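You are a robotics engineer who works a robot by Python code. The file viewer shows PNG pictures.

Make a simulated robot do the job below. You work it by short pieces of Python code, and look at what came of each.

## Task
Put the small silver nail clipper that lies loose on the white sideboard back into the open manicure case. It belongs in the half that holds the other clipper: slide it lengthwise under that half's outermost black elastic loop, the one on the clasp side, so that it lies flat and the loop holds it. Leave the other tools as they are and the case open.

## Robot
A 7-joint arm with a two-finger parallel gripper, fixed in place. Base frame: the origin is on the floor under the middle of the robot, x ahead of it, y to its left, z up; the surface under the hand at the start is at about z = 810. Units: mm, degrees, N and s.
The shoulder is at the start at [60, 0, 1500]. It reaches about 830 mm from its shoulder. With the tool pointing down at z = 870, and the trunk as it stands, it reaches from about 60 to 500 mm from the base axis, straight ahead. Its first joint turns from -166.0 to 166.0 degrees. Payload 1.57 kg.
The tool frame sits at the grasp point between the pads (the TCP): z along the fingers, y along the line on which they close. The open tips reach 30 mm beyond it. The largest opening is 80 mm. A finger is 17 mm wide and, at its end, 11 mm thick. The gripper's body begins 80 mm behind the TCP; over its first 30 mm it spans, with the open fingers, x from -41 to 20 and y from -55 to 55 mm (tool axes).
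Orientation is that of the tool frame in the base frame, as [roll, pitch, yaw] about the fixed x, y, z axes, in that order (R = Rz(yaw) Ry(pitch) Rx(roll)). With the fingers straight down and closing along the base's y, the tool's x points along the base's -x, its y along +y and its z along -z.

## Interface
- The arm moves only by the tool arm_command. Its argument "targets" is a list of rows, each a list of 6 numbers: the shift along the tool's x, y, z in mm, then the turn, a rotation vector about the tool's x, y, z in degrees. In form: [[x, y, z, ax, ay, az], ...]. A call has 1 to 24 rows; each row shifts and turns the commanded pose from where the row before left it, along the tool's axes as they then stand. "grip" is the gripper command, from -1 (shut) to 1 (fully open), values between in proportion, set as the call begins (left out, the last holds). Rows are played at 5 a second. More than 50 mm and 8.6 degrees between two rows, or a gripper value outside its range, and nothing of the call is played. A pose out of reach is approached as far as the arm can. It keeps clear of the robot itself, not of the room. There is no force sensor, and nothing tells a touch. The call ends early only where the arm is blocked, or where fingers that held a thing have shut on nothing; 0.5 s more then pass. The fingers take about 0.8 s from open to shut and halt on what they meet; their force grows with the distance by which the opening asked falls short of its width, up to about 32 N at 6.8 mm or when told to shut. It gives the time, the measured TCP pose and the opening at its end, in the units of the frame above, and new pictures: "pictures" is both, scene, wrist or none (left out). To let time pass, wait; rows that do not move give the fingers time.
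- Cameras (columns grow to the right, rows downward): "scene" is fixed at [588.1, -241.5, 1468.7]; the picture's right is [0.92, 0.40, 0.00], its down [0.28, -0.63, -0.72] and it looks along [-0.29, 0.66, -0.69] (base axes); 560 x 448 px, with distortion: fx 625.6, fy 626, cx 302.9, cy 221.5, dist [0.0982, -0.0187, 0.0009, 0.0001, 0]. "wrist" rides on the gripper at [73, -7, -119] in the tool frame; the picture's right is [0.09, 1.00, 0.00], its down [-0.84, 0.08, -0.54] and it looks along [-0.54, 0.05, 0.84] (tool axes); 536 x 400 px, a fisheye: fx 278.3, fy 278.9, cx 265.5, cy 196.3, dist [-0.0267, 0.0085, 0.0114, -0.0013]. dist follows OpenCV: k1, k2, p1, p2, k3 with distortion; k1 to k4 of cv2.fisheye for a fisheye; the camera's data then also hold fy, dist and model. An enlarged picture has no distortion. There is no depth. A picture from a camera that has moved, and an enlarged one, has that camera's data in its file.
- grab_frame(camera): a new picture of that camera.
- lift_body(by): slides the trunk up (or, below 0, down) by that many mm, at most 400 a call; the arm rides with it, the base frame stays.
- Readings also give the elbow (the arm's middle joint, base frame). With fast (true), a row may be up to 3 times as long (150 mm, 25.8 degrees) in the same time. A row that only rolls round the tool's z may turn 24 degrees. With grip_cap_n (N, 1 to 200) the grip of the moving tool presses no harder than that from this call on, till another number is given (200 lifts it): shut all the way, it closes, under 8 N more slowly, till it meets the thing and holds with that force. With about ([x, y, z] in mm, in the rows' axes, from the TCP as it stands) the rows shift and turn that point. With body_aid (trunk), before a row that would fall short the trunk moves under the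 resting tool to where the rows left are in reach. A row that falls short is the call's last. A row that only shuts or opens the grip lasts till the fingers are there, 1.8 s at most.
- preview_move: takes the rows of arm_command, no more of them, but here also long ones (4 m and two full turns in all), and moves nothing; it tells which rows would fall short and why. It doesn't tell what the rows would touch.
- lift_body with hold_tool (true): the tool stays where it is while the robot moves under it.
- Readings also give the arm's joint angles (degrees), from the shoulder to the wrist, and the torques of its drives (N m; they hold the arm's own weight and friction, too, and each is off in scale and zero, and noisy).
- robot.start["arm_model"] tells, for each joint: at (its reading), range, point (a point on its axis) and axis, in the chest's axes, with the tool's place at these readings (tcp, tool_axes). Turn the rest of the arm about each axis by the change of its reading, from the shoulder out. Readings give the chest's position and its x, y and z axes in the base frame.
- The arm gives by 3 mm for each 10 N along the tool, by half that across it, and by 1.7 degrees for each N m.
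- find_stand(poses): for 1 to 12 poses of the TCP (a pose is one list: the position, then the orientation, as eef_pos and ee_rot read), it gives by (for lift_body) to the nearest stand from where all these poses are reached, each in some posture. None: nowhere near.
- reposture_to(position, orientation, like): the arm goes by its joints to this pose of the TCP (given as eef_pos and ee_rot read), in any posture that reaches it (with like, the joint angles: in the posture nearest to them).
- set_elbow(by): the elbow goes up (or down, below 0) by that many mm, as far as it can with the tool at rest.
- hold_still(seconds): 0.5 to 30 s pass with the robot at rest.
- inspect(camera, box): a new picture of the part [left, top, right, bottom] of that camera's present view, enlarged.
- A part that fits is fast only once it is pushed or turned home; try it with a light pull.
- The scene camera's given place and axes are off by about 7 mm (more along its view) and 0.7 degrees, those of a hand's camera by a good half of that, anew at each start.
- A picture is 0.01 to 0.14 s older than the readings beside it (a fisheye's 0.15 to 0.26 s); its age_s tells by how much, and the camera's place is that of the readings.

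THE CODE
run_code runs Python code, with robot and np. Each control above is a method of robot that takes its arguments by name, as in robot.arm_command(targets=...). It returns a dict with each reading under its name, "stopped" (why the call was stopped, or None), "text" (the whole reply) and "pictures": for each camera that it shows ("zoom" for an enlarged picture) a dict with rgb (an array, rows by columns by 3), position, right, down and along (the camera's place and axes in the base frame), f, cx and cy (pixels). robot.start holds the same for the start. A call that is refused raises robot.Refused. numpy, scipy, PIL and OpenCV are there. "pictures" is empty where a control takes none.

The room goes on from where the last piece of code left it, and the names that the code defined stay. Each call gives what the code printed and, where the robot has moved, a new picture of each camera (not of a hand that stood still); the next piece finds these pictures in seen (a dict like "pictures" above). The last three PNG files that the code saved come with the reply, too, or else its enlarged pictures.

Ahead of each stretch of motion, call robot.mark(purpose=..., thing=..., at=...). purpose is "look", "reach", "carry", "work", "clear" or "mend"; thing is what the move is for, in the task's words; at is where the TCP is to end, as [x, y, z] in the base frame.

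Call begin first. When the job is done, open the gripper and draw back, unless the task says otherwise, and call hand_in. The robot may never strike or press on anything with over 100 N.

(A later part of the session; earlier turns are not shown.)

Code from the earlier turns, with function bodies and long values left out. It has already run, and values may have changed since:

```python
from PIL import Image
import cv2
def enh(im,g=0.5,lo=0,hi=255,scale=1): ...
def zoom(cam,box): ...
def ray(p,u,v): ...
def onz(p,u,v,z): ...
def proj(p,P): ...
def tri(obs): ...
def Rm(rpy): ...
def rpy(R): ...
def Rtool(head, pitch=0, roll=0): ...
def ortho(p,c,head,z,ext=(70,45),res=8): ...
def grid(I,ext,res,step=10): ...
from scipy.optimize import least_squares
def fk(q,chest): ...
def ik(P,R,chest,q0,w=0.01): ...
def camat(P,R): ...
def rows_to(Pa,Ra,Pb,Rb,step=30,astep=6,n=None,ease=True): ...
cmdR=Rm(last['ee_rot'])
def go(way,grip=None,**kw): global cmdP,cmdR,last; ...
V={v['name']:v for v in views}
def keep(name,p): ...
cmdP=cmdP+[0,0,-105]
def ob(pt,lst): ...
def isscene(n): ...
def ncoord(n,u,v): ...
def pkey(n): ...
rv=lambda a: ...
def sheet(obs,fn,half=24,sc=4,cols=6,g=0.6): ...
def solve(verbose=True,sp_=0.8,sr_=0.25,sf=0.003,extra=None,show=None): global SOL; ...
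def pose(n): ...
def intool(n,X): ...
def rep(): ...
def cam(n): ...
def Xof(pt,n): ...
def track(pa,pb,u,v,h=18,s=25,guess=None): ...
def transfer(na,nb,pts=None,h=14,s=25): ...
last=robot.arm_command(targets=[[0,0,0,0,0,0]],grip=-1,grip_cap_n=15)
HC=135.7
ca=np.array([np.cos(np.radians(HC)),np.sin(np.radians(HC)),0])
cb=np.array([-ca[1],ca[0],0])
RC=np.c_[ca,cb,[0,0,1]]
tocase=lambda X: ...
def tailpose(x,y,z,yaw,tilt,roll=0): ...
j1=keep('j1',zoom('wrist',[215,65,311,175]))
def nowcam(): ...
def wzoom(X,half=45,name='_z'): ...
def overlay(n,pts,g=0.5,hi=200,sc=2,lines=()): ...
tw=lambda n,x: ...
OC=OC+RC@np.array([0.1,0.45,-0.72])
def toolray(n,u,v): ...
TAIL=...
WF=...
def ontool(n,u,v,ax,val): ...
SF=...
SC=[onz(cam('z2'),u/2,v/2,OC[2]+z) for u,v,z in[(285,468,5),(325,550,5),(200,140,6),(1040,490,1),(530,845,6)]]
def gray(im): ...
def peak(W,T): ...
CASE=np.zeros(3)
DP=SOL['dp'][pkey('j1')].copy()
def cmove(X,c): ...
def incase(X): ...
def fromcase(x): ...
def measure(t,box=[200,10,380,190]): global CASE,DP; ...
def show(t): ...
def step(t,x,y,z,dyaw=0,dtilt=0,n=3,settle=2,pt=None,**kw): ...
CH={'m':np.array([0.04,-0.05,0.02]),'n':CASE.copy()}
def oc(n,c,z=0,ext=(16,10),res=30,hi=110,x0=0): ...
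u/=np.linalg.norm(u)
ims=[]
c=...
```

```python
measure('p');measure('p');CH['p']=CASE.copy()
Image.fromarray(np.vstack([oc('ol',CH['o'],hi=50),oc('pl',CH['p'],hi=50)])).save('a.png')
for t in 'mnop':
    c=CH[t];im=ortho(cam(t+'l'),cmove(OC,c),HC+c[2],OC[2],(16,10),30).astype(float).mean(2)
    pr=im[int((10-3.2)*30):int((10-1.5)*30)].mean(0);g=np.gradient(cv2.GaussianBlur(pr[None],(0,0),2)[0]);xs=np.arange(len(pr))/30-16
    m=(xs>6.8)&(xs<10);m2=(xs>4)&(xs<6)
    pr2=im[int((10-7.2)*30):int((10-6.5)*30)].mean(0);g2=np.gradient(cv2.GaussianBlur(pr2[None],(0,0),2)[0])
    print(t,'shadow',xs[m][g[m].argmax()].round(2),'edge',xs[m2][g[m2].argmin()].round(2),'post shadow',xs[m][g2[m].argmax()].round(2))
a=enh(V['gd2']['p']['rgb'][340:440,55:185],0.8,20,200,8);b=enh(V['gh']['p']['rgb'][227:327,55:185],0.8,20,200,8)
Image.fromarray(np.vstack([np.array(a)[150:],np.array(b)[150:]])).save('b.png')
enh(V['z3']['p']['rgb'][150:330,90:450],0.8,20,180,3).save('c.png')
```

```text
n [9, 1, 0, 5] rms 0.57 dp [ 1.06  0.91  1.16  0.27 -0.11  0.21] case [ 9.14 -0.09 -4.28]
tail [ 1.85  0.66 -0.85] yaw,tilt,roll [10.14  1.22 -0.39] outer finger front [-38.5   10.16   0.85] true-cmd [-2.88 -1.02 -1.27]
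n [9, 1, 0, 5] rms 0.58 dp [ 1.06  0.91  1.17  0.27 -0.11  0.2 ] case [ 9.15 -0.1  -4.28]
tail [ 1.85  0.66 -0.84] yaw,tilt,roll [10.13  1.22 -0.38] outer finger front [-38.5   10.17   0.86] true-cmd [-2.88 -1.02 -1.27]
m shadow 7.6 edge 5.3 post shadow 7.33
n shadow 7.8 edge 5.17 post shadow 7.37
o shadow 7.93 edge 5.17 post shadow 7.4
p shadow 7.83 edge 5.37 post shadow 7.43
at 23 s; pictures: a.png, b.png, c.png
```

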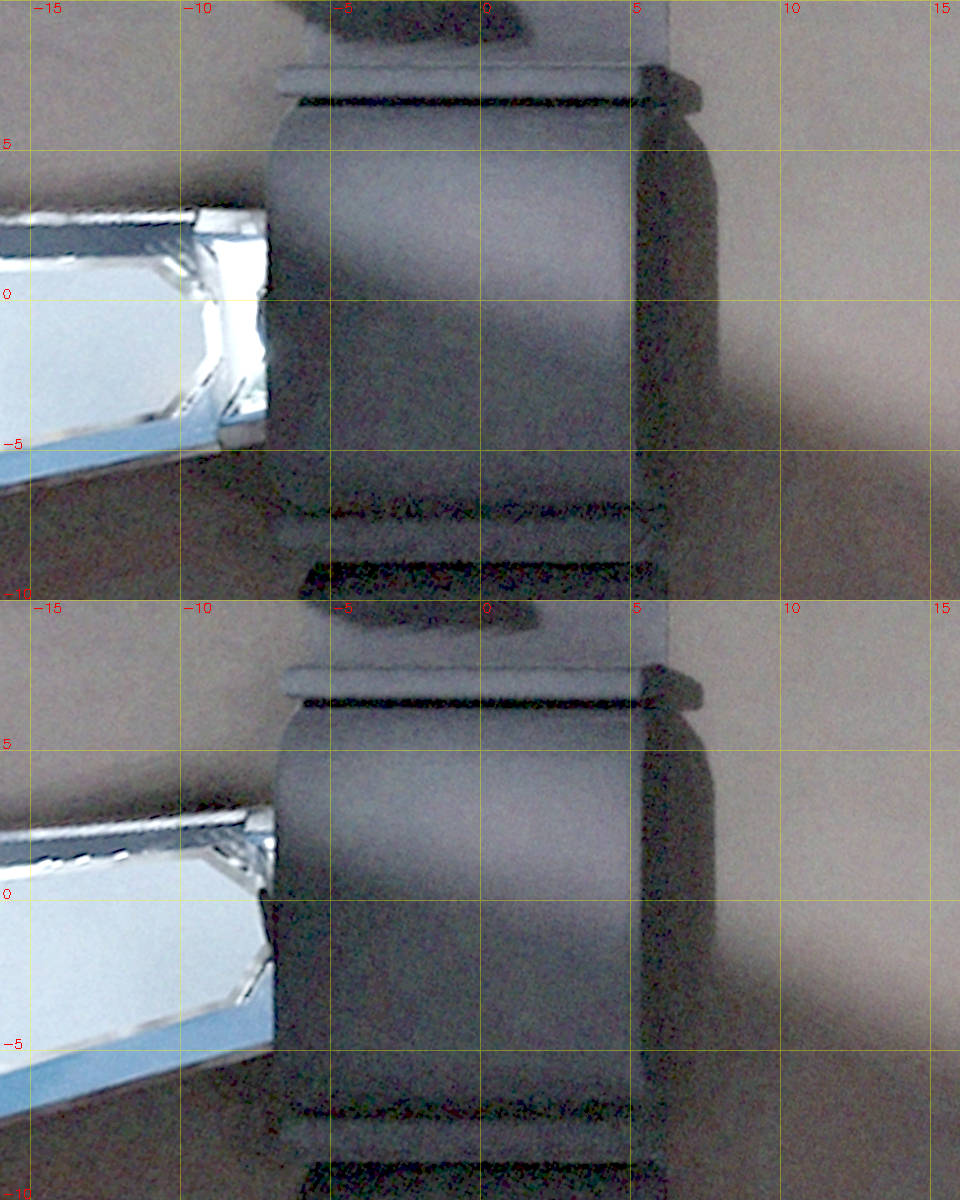

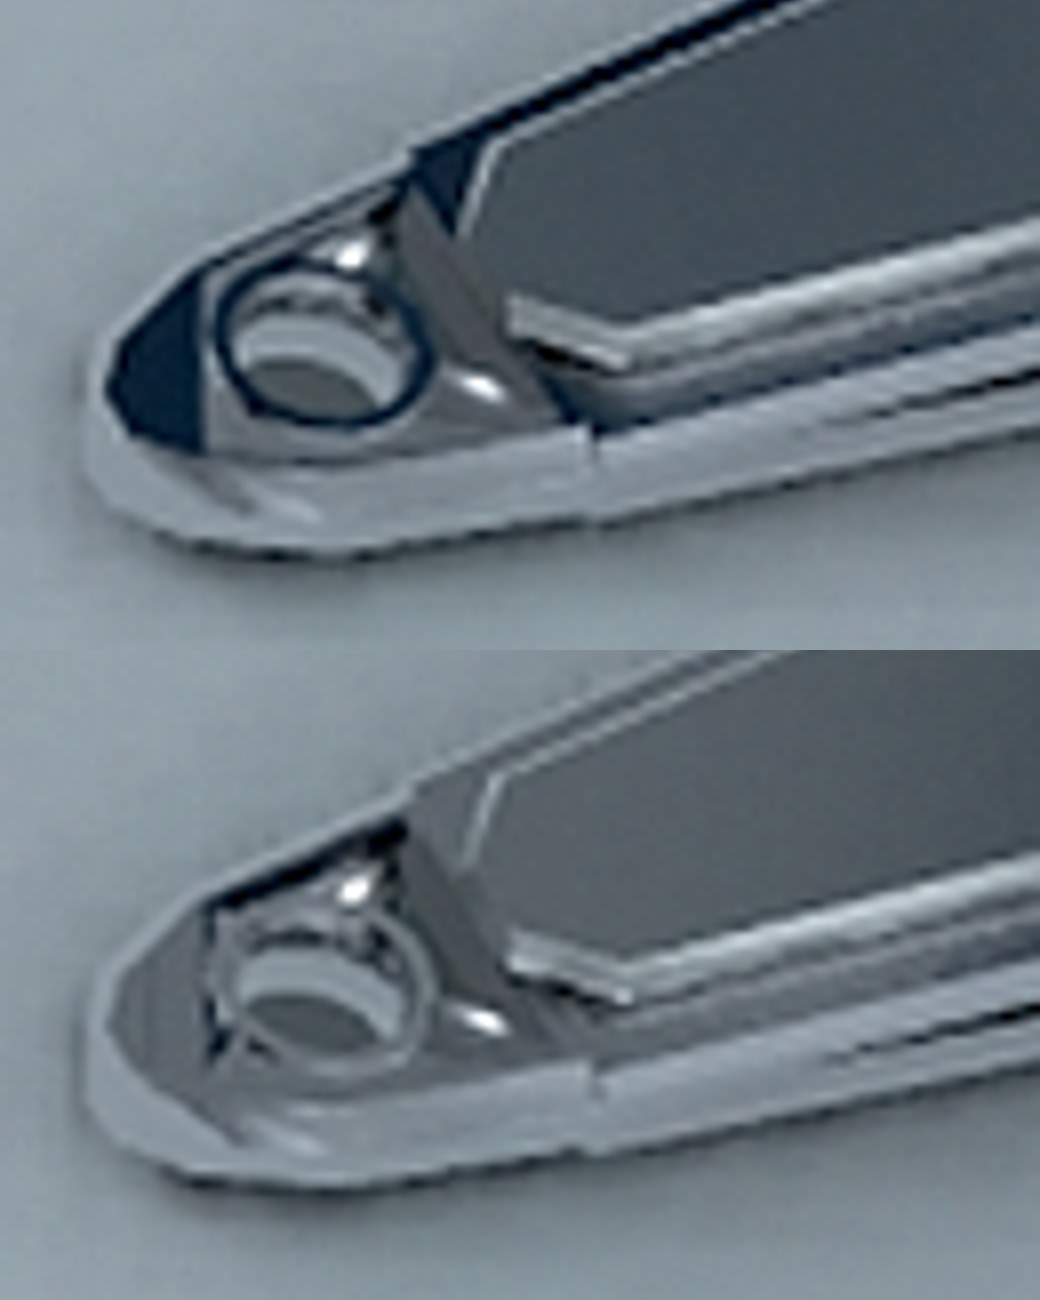

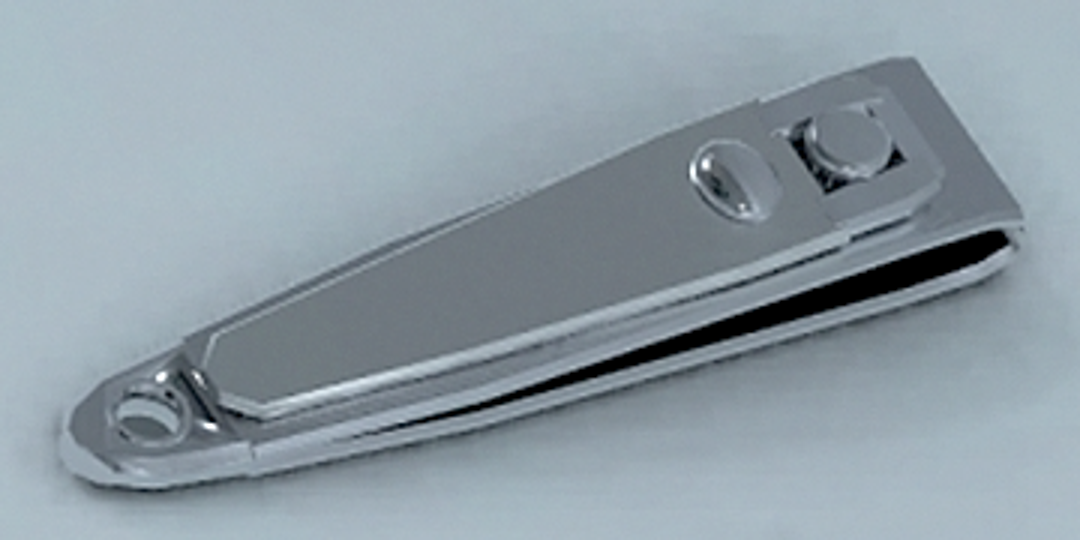

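```python
def patch(c,X,e1,e2,ext,res):
    U,W=np.meshgrid(np.arange(-ext*res,ext*res)/res,np.arange(-ext*res,ext*res)/res)
    Q=X+U[...,None]*e1+W[...,None]*e2-c['position'];zc=Q@c['along']
    return gray(cv2.remap(c['rgb'],((Q@c['right'])/zc*c['f']+c['cx']).astype('f4'),((Q@c['down'])/zc*c['f']+c['cy']).astype('f4'),cv2.INTER_CUBIC))
def hp(a): return cv2.GaussianBlur(a,(0,0),0.8)-cv2.GaussianBlur(a,(0,0),6)
def measure(t,box=[200,10,380,190],take=True,verbose=False):
    global CASE,DP
    if take:
        keep(t+'w',zoom('wrist',box));keep(t+'s',zoom('scene',[325,325,415,415]))
    k=pkey(t+'w');SOL['dp'][k]=DP.copy()
    # the case from the scene camera first
    for it in range(2):
        co=[]
        for X in SC:
            Rz=rv([0,0,CASE[2]]);Xn=cmove(X,CASE)
            du,dv,s=peak(patch(cam(t+'s'),Xn,Rz@ca,Rz@cb,6 if it else 16,5),patch(cam('z2'),X,ca,cb,4,5))
            if s>0.85:co.append(('w',t+'s',X,1,proj(cam(t+'s'),Xn+Rz@(ca*du+cb*dv)/5)))
        CASE=least_squares(lambda c:np.concatenate([proj(cam(t+'s'),cmove(o[2],c))-o[4] for o in co]),CASE,loss='soft_l1').x
    if take:
        wzoom(SOL['X']['spot'],30,t+'x');wzoom(cmove(OC,CASE)-4*ca,45,t+'l');keep(t+'z',zoom('scene',[335,338,390,382]))
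    for it in range(3):
        oo=list(co)
        for X,ref,c in WF:
            Xn=cmove(X,CASE) if c else X;Rz=rv([0,0,c*CASE[2]])
            for n in (t+'w',t+'x'):
                uv=proj(cam(n),Xn)
                if min(uv)<18 or max(uv)>518:continue
                du,dv,s=peak(patch(cam(n),Xn,Rz@ca,Rz@cb,4 if it else 6,8),patch(cam(ref),X,ca,cb,3,8))
                if s>0.6:oo.append(('w',n,X,c,proj(cam(n),Xn+Rz@(ca*du+cb*dv)/8)))
        for i,x in enumerate(SF):
            a=1 if i<2 else 0;Ra=pose('gj')[1];Rb=pose(t+'s')[1];Xn=tw(t+'s',x)
            du,dv,s=peak(hp(patch(cam(t+'s'),Xn,Rb[:,a],Rb[:,2],6,5)),hp(patch(cam('gj'),tw('gj',x),Ra[:,a],Ra[:,2],6,5))[12:-12,12:-12])
            if s>0.6:oo.append(('t',t+'s',x,0,proj(cam(t+'s'),Xn+(Rb[:,a]*du+Rb[:,2]*dv)/5)))
        def res(x):
            SOL['dp'][k]=x[:6];cs={n:cam(n) for n in (t+'w',t+'x',t+'s')}
            e=np.concatenate([proj(cs[n],tw(n,X) if ty=='t' else (cmove(X,x[6:]) if c else X))-uv for ty,n,X,c,uv in oo])/0.4
            return np.r_[e/(1+(e/2)**2)**0.3,x[:3]/2,x[3:6]/0.3,x[6:]/50]
        s=least_squares(res,np.r_[SOL['dp'][k],CASE]);SOL['dp'][k]=s.x[:6];CASE=s.x[6:]
    DP=s.x[:6].copy();P,R=pose(t+'w');Rc=rv([0,0,-CASE[2]])@R;e=rpy(Rc);CH[t]=CASE.copy()
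    if verbose:
        for o,r in zip(oo,s.fun[:-9].reshape(-1,2)):print(o[0],o[1],o[2],r*0.4)
    print('n',[sum(o[1][-1]==a and o[0]==b for o in oo) for a,b in('ww','xw','st','sw')],'rms',round(float(np.sqrt((s.fun[:-9]**2).mean())*0.4),2),'dp',DP,'case',CASE)
    print('tail',incase(P+R@TAIL),'yaw,tilt,roll',np.array([e[2]-HC,e[1]-9,(e[0]%360)-180]),'outer finger front',incase(P+R@[8.3,-(V[t+'w']['gap']/2+11),30]),'true-cmd',RC.T@(P-V[t+'w']['cmdP']))
for t in 'mno':
    CASE=CH[t].copy();DP=SOL['dp'][pkey(t+'w')].copy();measure(t,take=False)
CASE=CH['p'].copy();DP=SOL['dp'][pkey('pw')].copy();measure('p',take=False,verbose=True)
p1=keep('p1',zoom('wrist',[215,65,311,175]))
Image.fromarray(np.hstack([np.array(enh(j1['rgb'][:,150:420],0.5,0,200,2)),np.array(enh(p1['rgb'][:,150:420],0.5,0,200,2))])).save('a.png')
pz=keep('pz2',zoom('scene',[352,370,397,406]));enh(pz['rgb'],0.5,0,160,2).save('b.png')
```

```text
n [11, 1, 4, 5] rms 0.28 dp [ 1.32  0.34  1.74 -0.22 -0.21  0.06] case [ 0.02 -0.05  0.  ]
tail [-7.74 -1.5  -0.17] yaw,tilt,roll [ 6.26  6.3  -0.06] outer finger front [-47.04  10.78   4.99] true-cmd [-2.3  -1.68 -1.11]
n [11, 1, 4, 5] rms 0.32 dp [ 0.81  1.26  1.56 -0.14 -0.1  -0.07] case [ 1.29 -0.01 -0.59]
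tail [-4.2  -0.73  0.05] yaw,tilt,roll [6.84 5.56 0.15] outer finger front [-43.68  11.16   4.78] true-cmd [-2.56 -1.69 -0.71]
n [11, 1, 4, 5] rms 0.34 dp [ 1.27 -0.1   0.91 -0.24 -0.14 -0.12] case [ 1.29 -0.   -0.59]
tail [ 0.29  0.04 -0.32] yaw,tilt,roll [5.99 3.96 0.1 ] outer finger front [-39.12  12.5    3.33] true-cmd [-3.   -1.26 -0.52]
w ps [467.89 156.28 818.51] [ 0.45 -0.09]
w ps [476.23 147.77 818.51] [ 0.48 -0.12]
w ps [441.43 195.32 819.51] [ 0.42 -0.17]
w ps [550.9  192.2  814.51] [ 0.25 -0.37]
w ps [511.3  120.84 819.51] [ 0.41 -0.22]
w pw [484.75 206.06 815.69] [-0.04  0.15]
w pw [509.11 182.24 820.06] [0.15 0.19]
w pw [513.54 177.96 820.67] [-0.1   0.25]
w pw [461.86 170.28 818.75] [-0.41 -0.3 ]
w pw [490.4  142.44 818.82] [-0.13 -0.31]
w px [445.53 141.46 810.43] [0.36 0.02]
w pw [550.7  191.44 814.31] [-0.08 -0.01]
w pw [515.44 170.7  817.51] [-0.76 -0.4 ]
w pw [476.36 147.7  818.51] [-0.33 -0.06]
w pw [467.84 156.2  818.51] [-0.41  0.11]
t ps [-20.   -33.95 -89.39] [ 0.04 -0.08]
t ps [-20.   -18.79 -89.47] [-0.06  0.01]
t ps [-1.46  6.   -3.04] [-0.31  0.25]
t ps [ -0.12   6.   -26.95] [-0.24  0.33]
n [9, 1, 4, 5] rms 0.29 dp [ 1.02  1.15  1.41 -0.12 -0.15  0.08] case [ 9.16 -0.16 -4.4 ]
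tail [ 1.88  0.64 -0.8 ] yaw,tilt,roll [10.18  1.5  -0.1 ] outer finger front [-38.47  10.15   1.17] true-cmd [-2.68 -1.16 -1.02]
at 23 s; pictures: a.png, b.png
```

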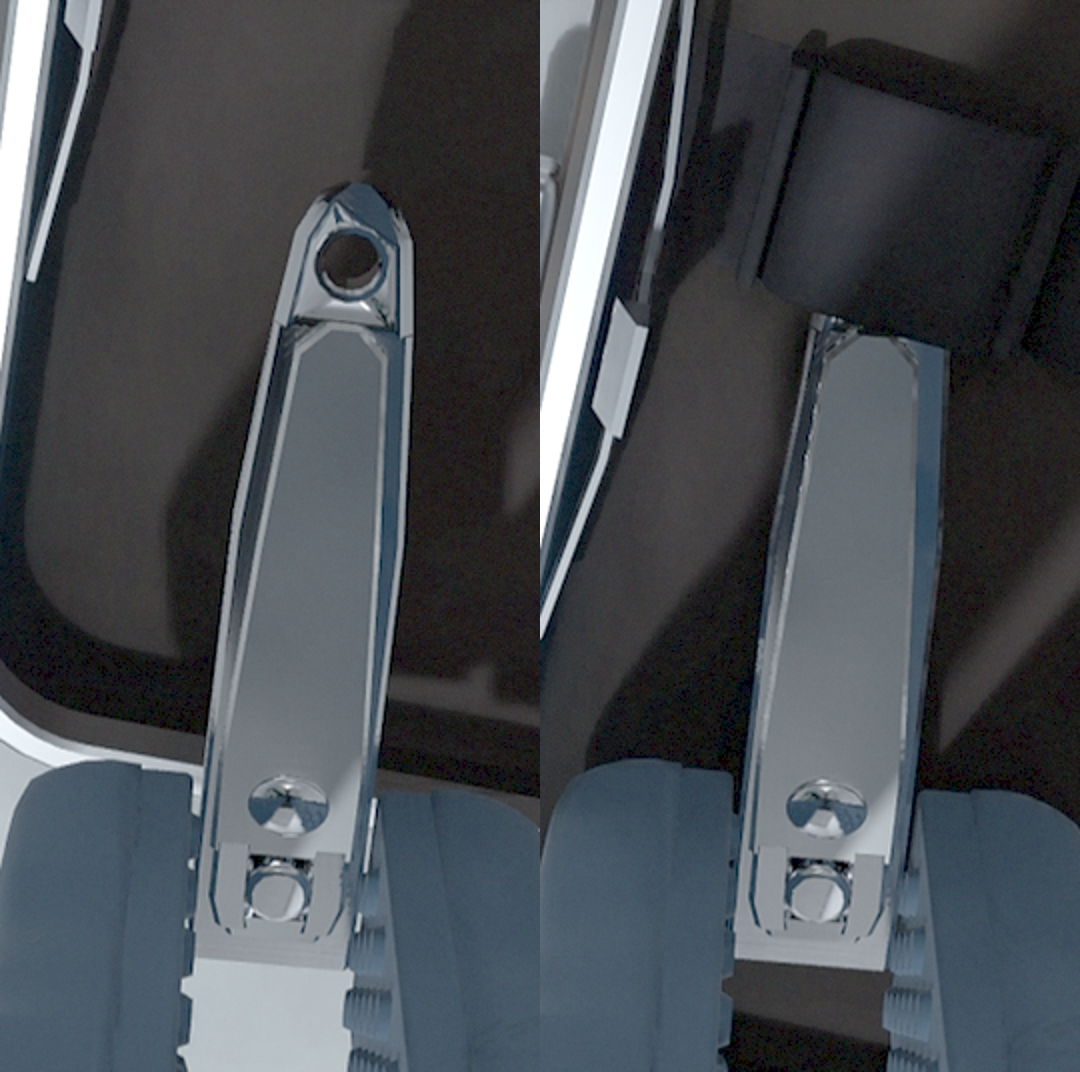

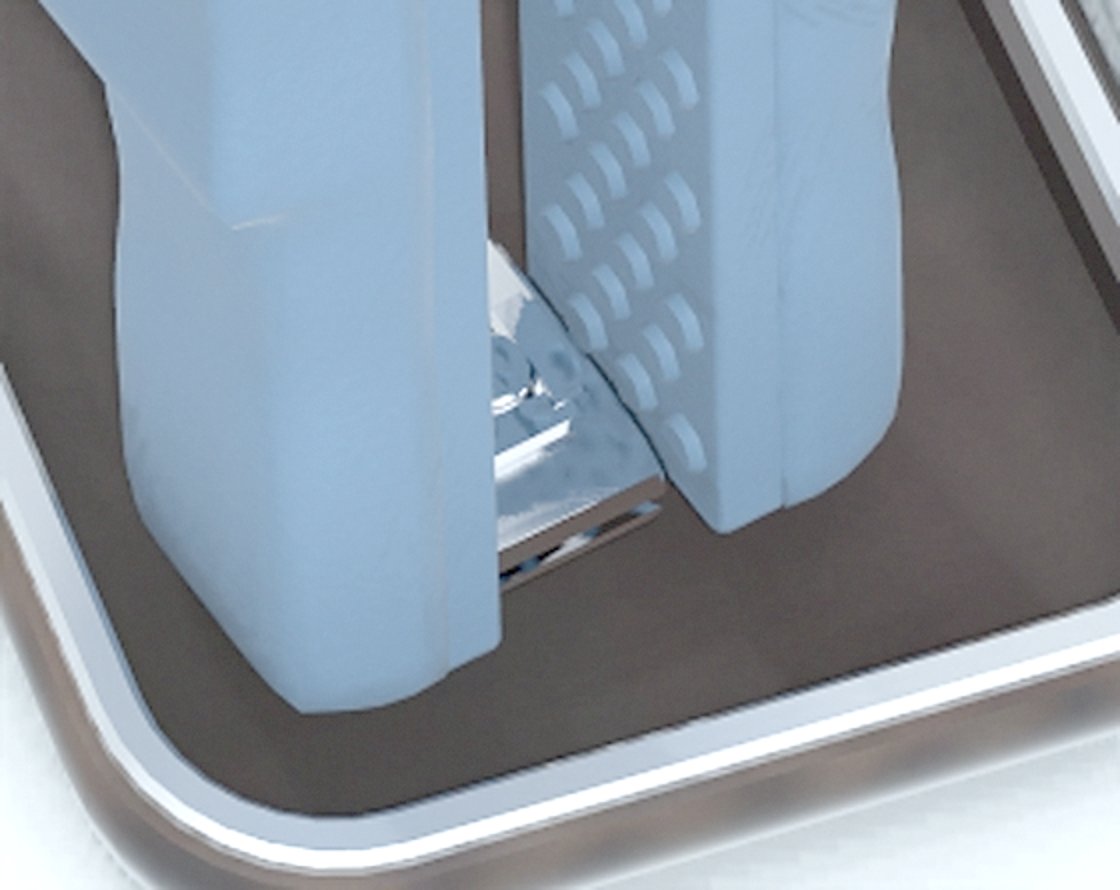

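```python
def rel(moves,settle=2,pt=None,**kw):
    # moves: (dx,dy,dz in present case axes, dyaw, dtilt, rows)
    pt=TAIL if pt is None else np.array(pt);P,R=cmdP,cmdR;way=[]
    for dx,dy,dz,dyaw,dtilt,n in moves:
        R2=rv([0,0,dyaw])@R@rv([0,-dtilt,0]);P=P+R@pt+rv([0,0,CASE[2]])@RC@np.array([dx,dy,dz])-R2@pt;R=R2;way.append((P,R,dict(n=n)))
    if settle:way.append((P,R,dict(n=settle)))
    return go(way,**kw)
def show(t):
    enh(V[t+'l']['p']['rgb'],0.5,0,200,2).save('a.png');enh(V[t+'s']['p']['rgb'],0.5,0,160,2).save('b.png');enh(V[t+'w']['p']['rgb'],0.5,0,200,2).save('c.png')
robot.mark(purpose='work',thing='small silver nail clipper',at=[float(a) for a in np.array(last['eef_pos'])+10*rv([0,0,CASE[2]])@ca])
rel([(0,-0.3,-1.1,-3,-0.7,2),(3.5,0.1,0,0,0,3)],grip=-1,grip_cap_n=28)
measure('q');show('q')
print(track(V['nw']['p'],V['qw']['p'],197,440))
```

```text
time: 24.0
eef_pos: [500.9, 155.2, 844.9]
ee_rot: [180.0, 9.8, 138.3]
finger_gap: 10.5
joint angles: [-48.5, 29.6, 35.5, 84.9, -25.6, -102.8, 50.4]
joint torques: [-0.24, 8.96, -1.45, 3.66, 0.39, 0.01, -0.03]
elbow: [186.5, 117.3, 996.3]
joints allow a turn about the tool's z of: [140.0, -240.0]
trunk travel left (down, up): [-620.0, 370.0]
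chest position: [0.1, -0.4, 1245.2]
chest axes: [[1.0, 0.0, 0.0002], [0.0, 1.0, 0.0002], [-0.0002, -0.0002, 1.0]]
stopped None err [ 3.26 -0.95 -0.23] [ 0.02 -0.2   0.1 ]
n [10, 1, 4, 5] rms 0.29 dp [ 0.32 -0.85  0.72 -0.18 -0.16  0.09] case [11.13  0.18 -4.64]
tail [ 2.17 -0.19 -0.56] yaw,tilt,roll [7.34 1.04 0.03] outer finger front [-37.65  11.22   1.13] true-cmd [-3.81 -1.21  0.49]
(array([196.63, 440.13]), 0.8506802916526794)
at 24 s; pictures: scene, wrist, a.png, b.png, c.png
```

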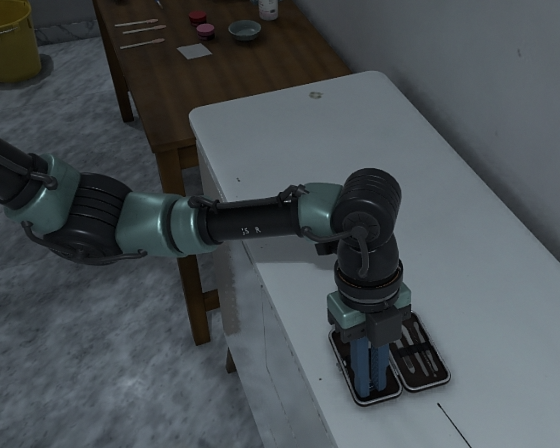

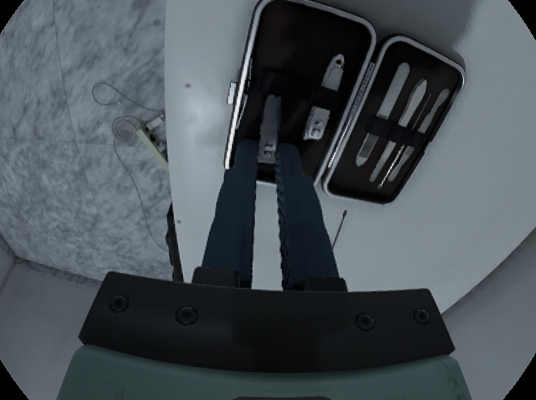

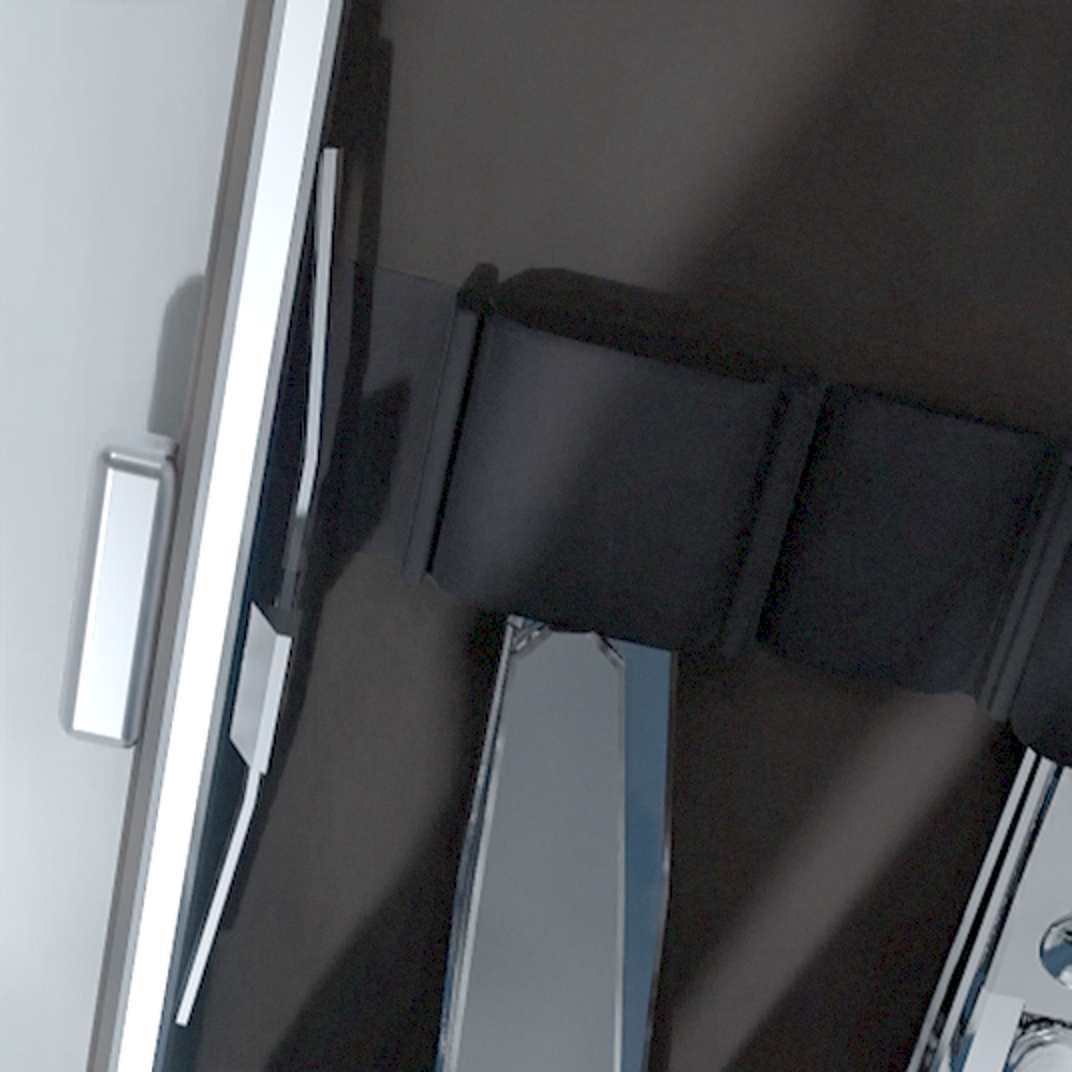

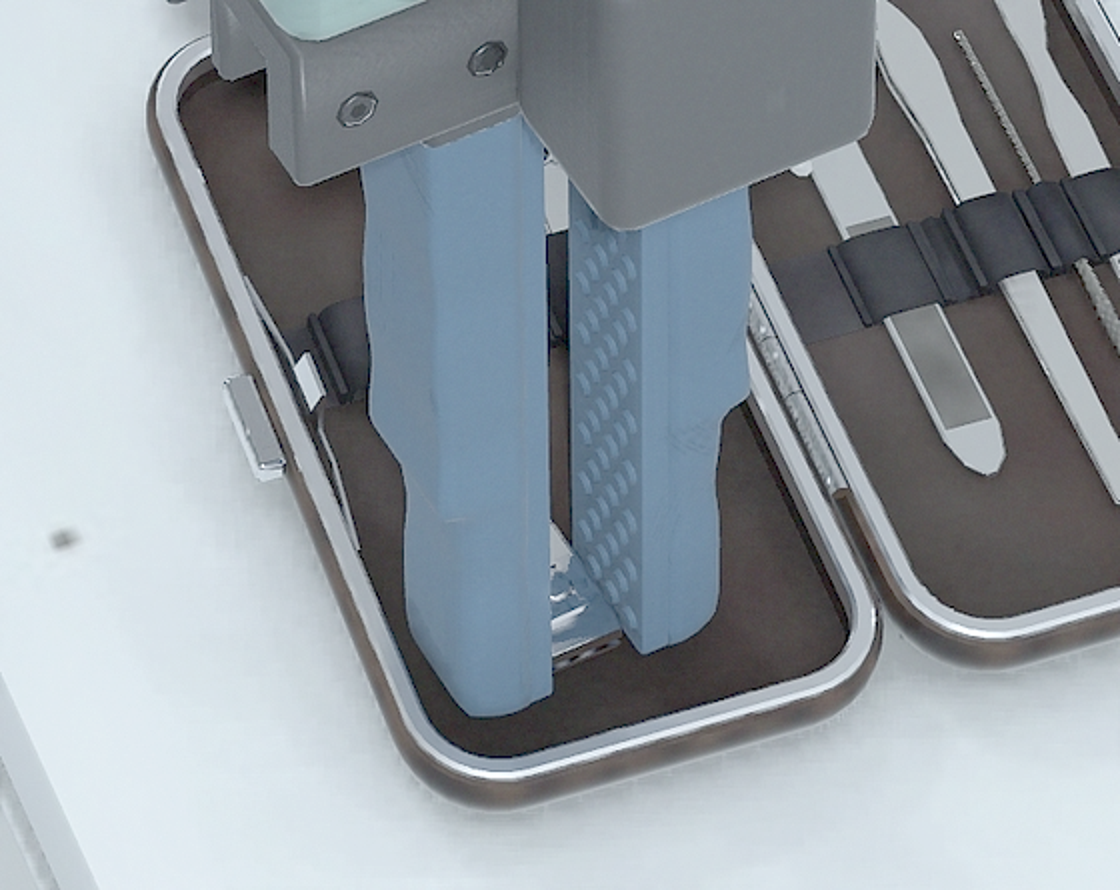

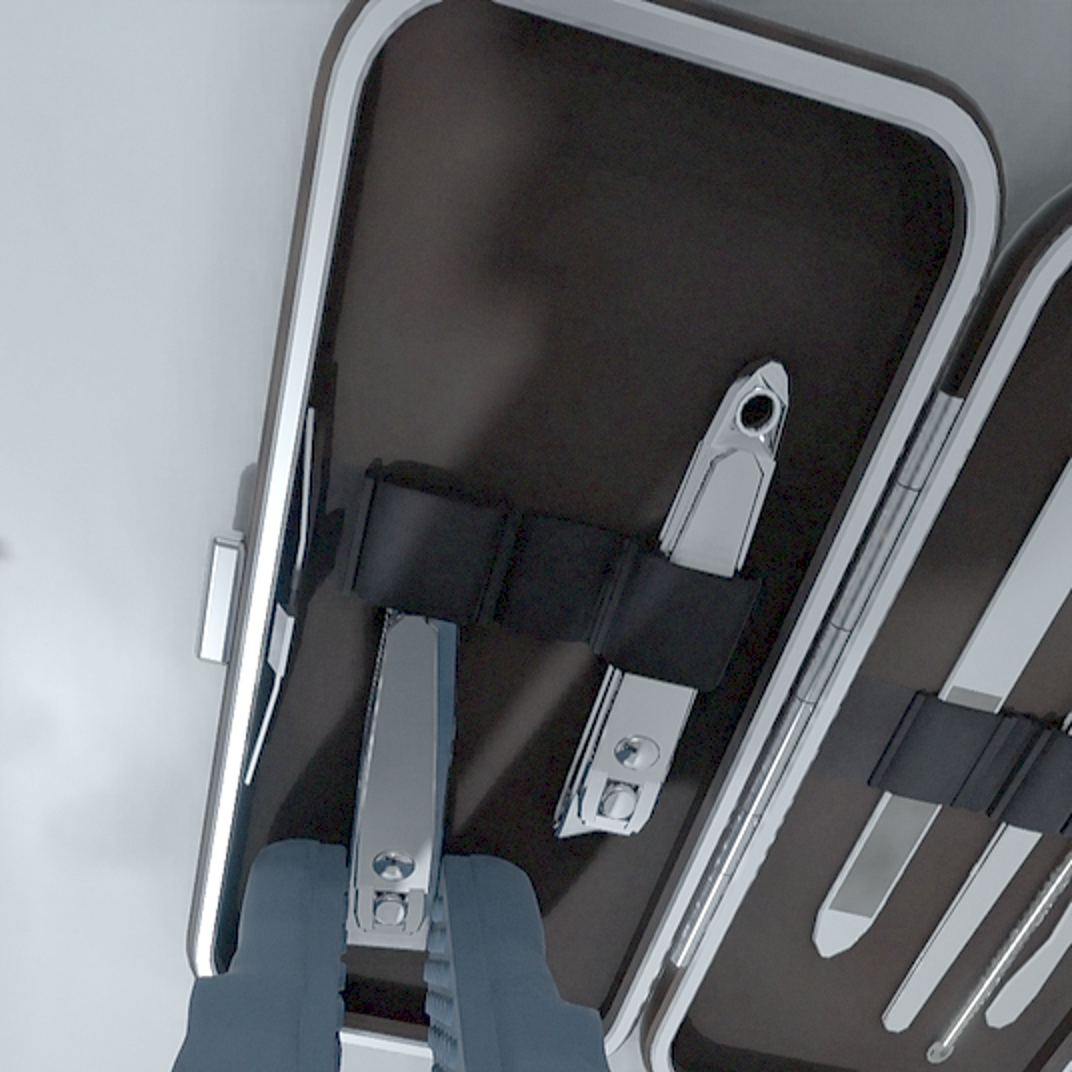

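```python
def avgzoom(camn,box,n=4):
    ps=[zoom(camn,box) for i in range(n)];p=dict(ps[0]);p['rgb']=np.mean([q['rgb'] for q in ps],0).round().astype(np.uint8);print('noise',np.abs(ps[0]['rgb'].astype(float)-ps[1]['rgb']).mean());return p
q1=keep('q1',avgzoom('wrist',[255,80,293,112]));q2=keep('q2',zoom('wrist',[215,65,311,175]))
enh(q1['rgb'],0.45,0,140,2).save('a.png')
Image.fromarray(np.hstack([np.array(enh(p['rgb'][:,220:400],0.5,0,200,2)) for p in (j1,p1,q2)])).save('b.png')
Image.fromarray(np.vstack([oc('pl',CH['p'],hi=50),oc('ql',CH['q'],hi=50)])).save('c.png')
def force(r,ref):
    q=np.array(r['joint angles']);ch=np.array(r['chest position']);J=[]
    f=lambda q:(lambda P,R,_:P+R@np.array([5,0,30.]))(*fk(q,ch))
    for i in range(7):
        d=np.zeros(7);d[i]=0.01;J.append((f(q+d)-f(q))/np.radians(0.01)/1000)
    J=np.array(J)@RC;w=1/np.array([.4,.4,.3,.3,.04,.04,.04]);dt=np.array(r['joint torques'])-ref
    return np.linalg.lstsq(J*w[:,None],dt*w,rcond=None)[0]
TREF=np.array([0.42,9.88,-1.42,4.52,0.09,0.23,-0.03]);print(force(last,TREF))
```

```text
noise 2.1248178417613426
[ 1.18 -0.06 -2.23]
at 24 s; pictures: a.png, b.png, c.png
```

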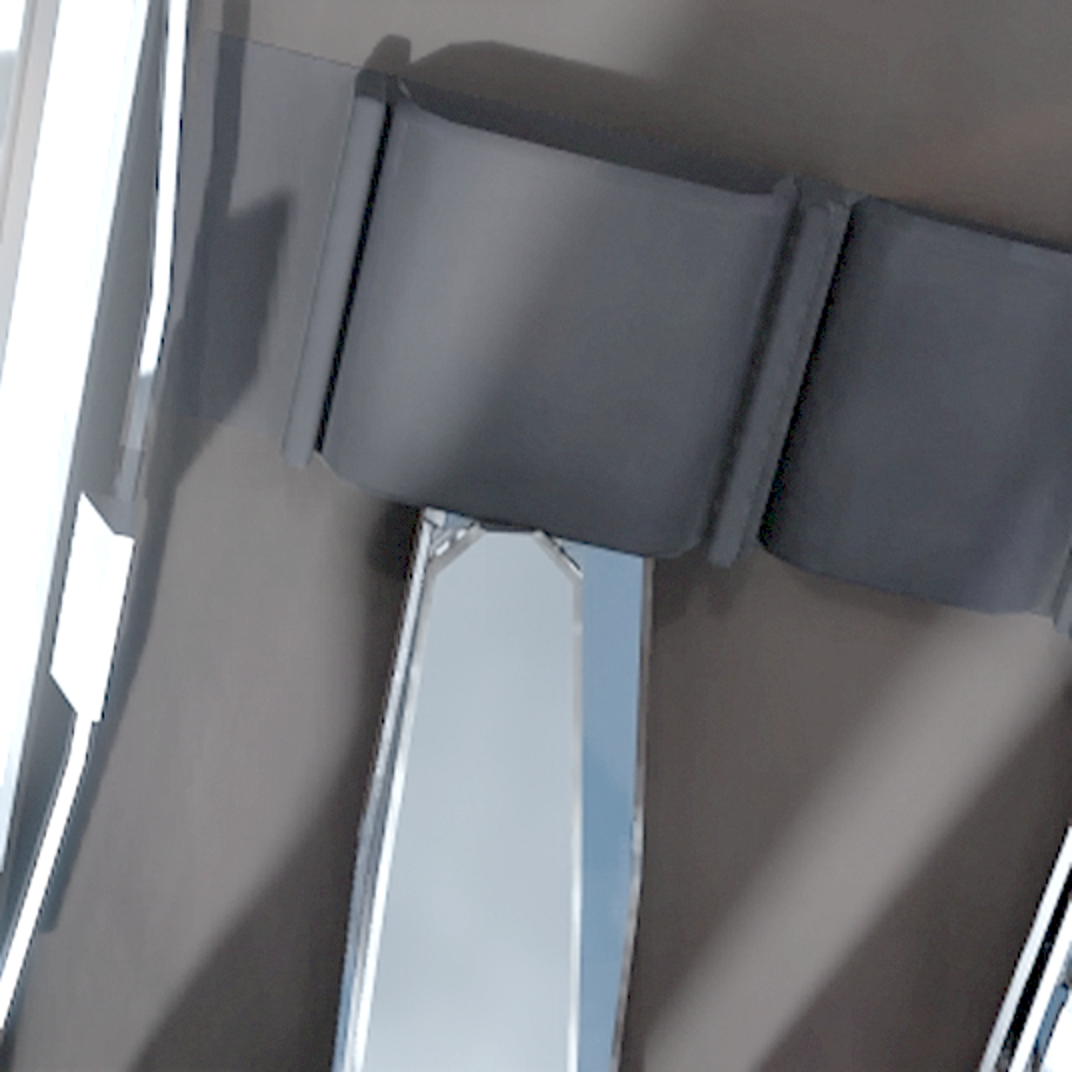

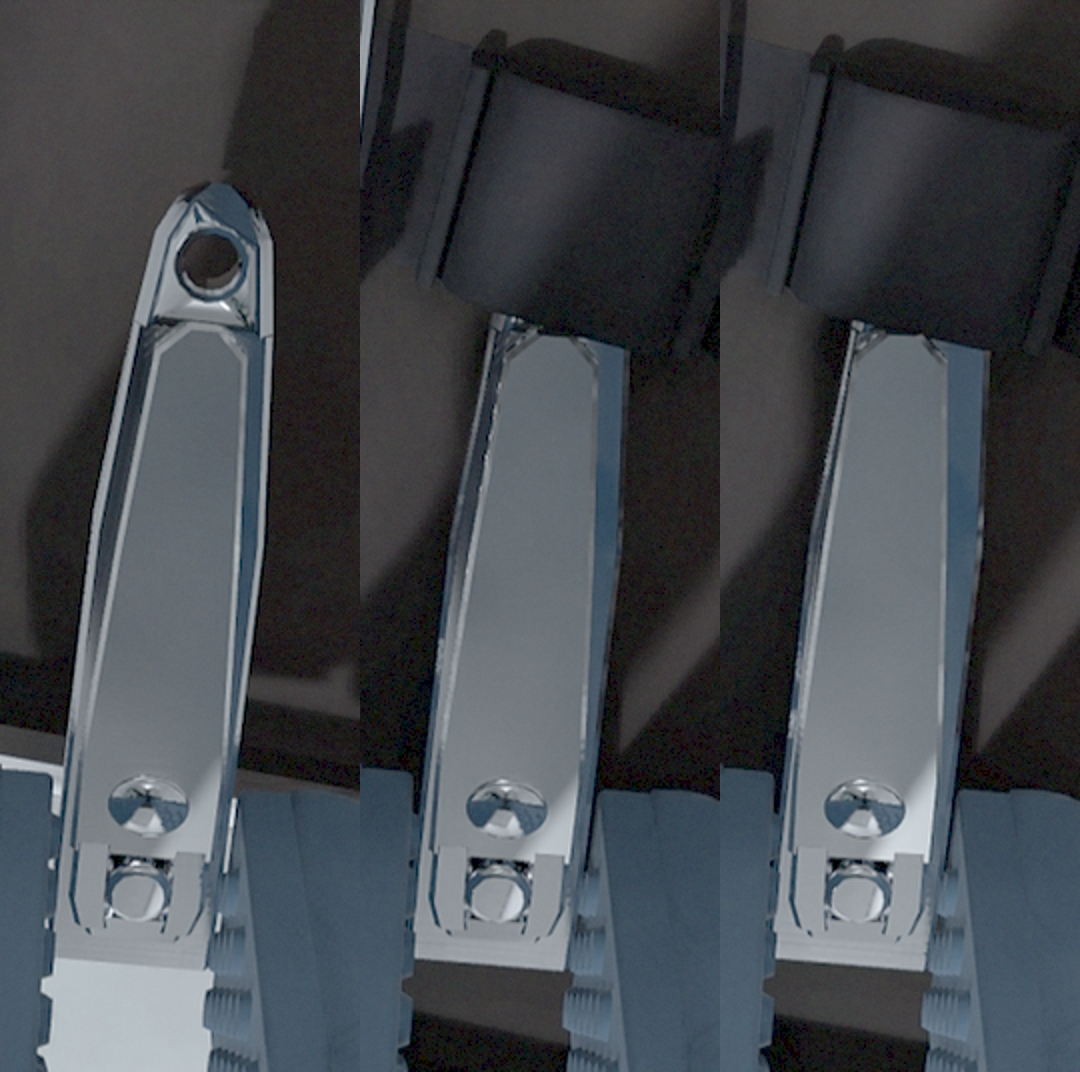

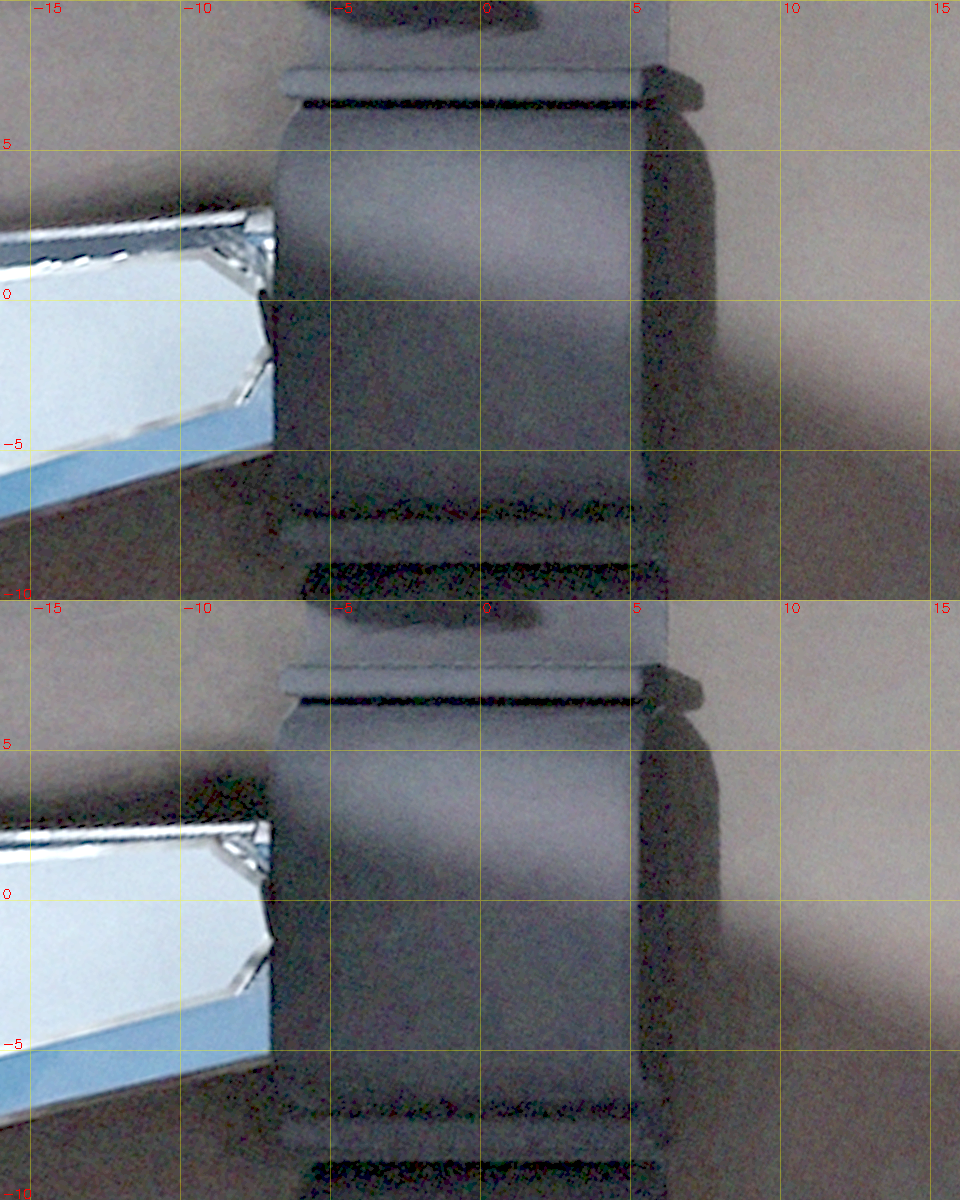

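```python
rel([(0,0.7,-2.4,-1.2,0.3,3),(4.0,0,0,0,0,4)])
measure('r');show('r');print(force(last,TREF))
r1=keep('r1',zoom('wrist',[255,80,293,112]));enh(r1['rgb'],0.45,0,140,2).save('a.png')
```

```text
time: 25.9
eef_pos: [496.5, 155.8, 845.3]
ee_rot: [179.7, 10.2, 137.1]
finger_gap: 10.5
joint angles: [-49.4, 29.0, 35.6, 85.8, -25.7, -102.8, 52.1]
joint torques: [-0.57, 7.72, -1.06, 2.74, 0.64, -0.17, -0.01]
elbow: [181.0, 115.3, 994.3]
joints allow a turn about the tool's z of: [140.0, -240.0]
trunk travel left (down, up): [-620.0, 370.0]
chest position: [-0.0, -0.5, 1245.2]
chest axes: [[1.0, 0.0, 0.0003], [0.0, 1.0, 0.0003], [-0.0003, -0.0003, 1.0]]
stopped None err [ 2.72 -2.39  2.35] [-0.28 -0.3   0.1 ]
n [10, 1, 4, 4] rms 0.33 dp [ 1.08  0.79  0.27 -0.17 -0.14  0.  ] case [14.81  0.3  -5.44]
tail [ 2.5  -0.37 -0.88] yaw,tilt,roll [ 6.85  1.41 -0.27] outer finger front [-37.23  11.35   0.98] true-cmd [-3.84 -1.51  2.62]
[ 1.9  -0.11 -5.33]
at 26 s; pictures: scene, wrist, b.png, c.png, a.png
```

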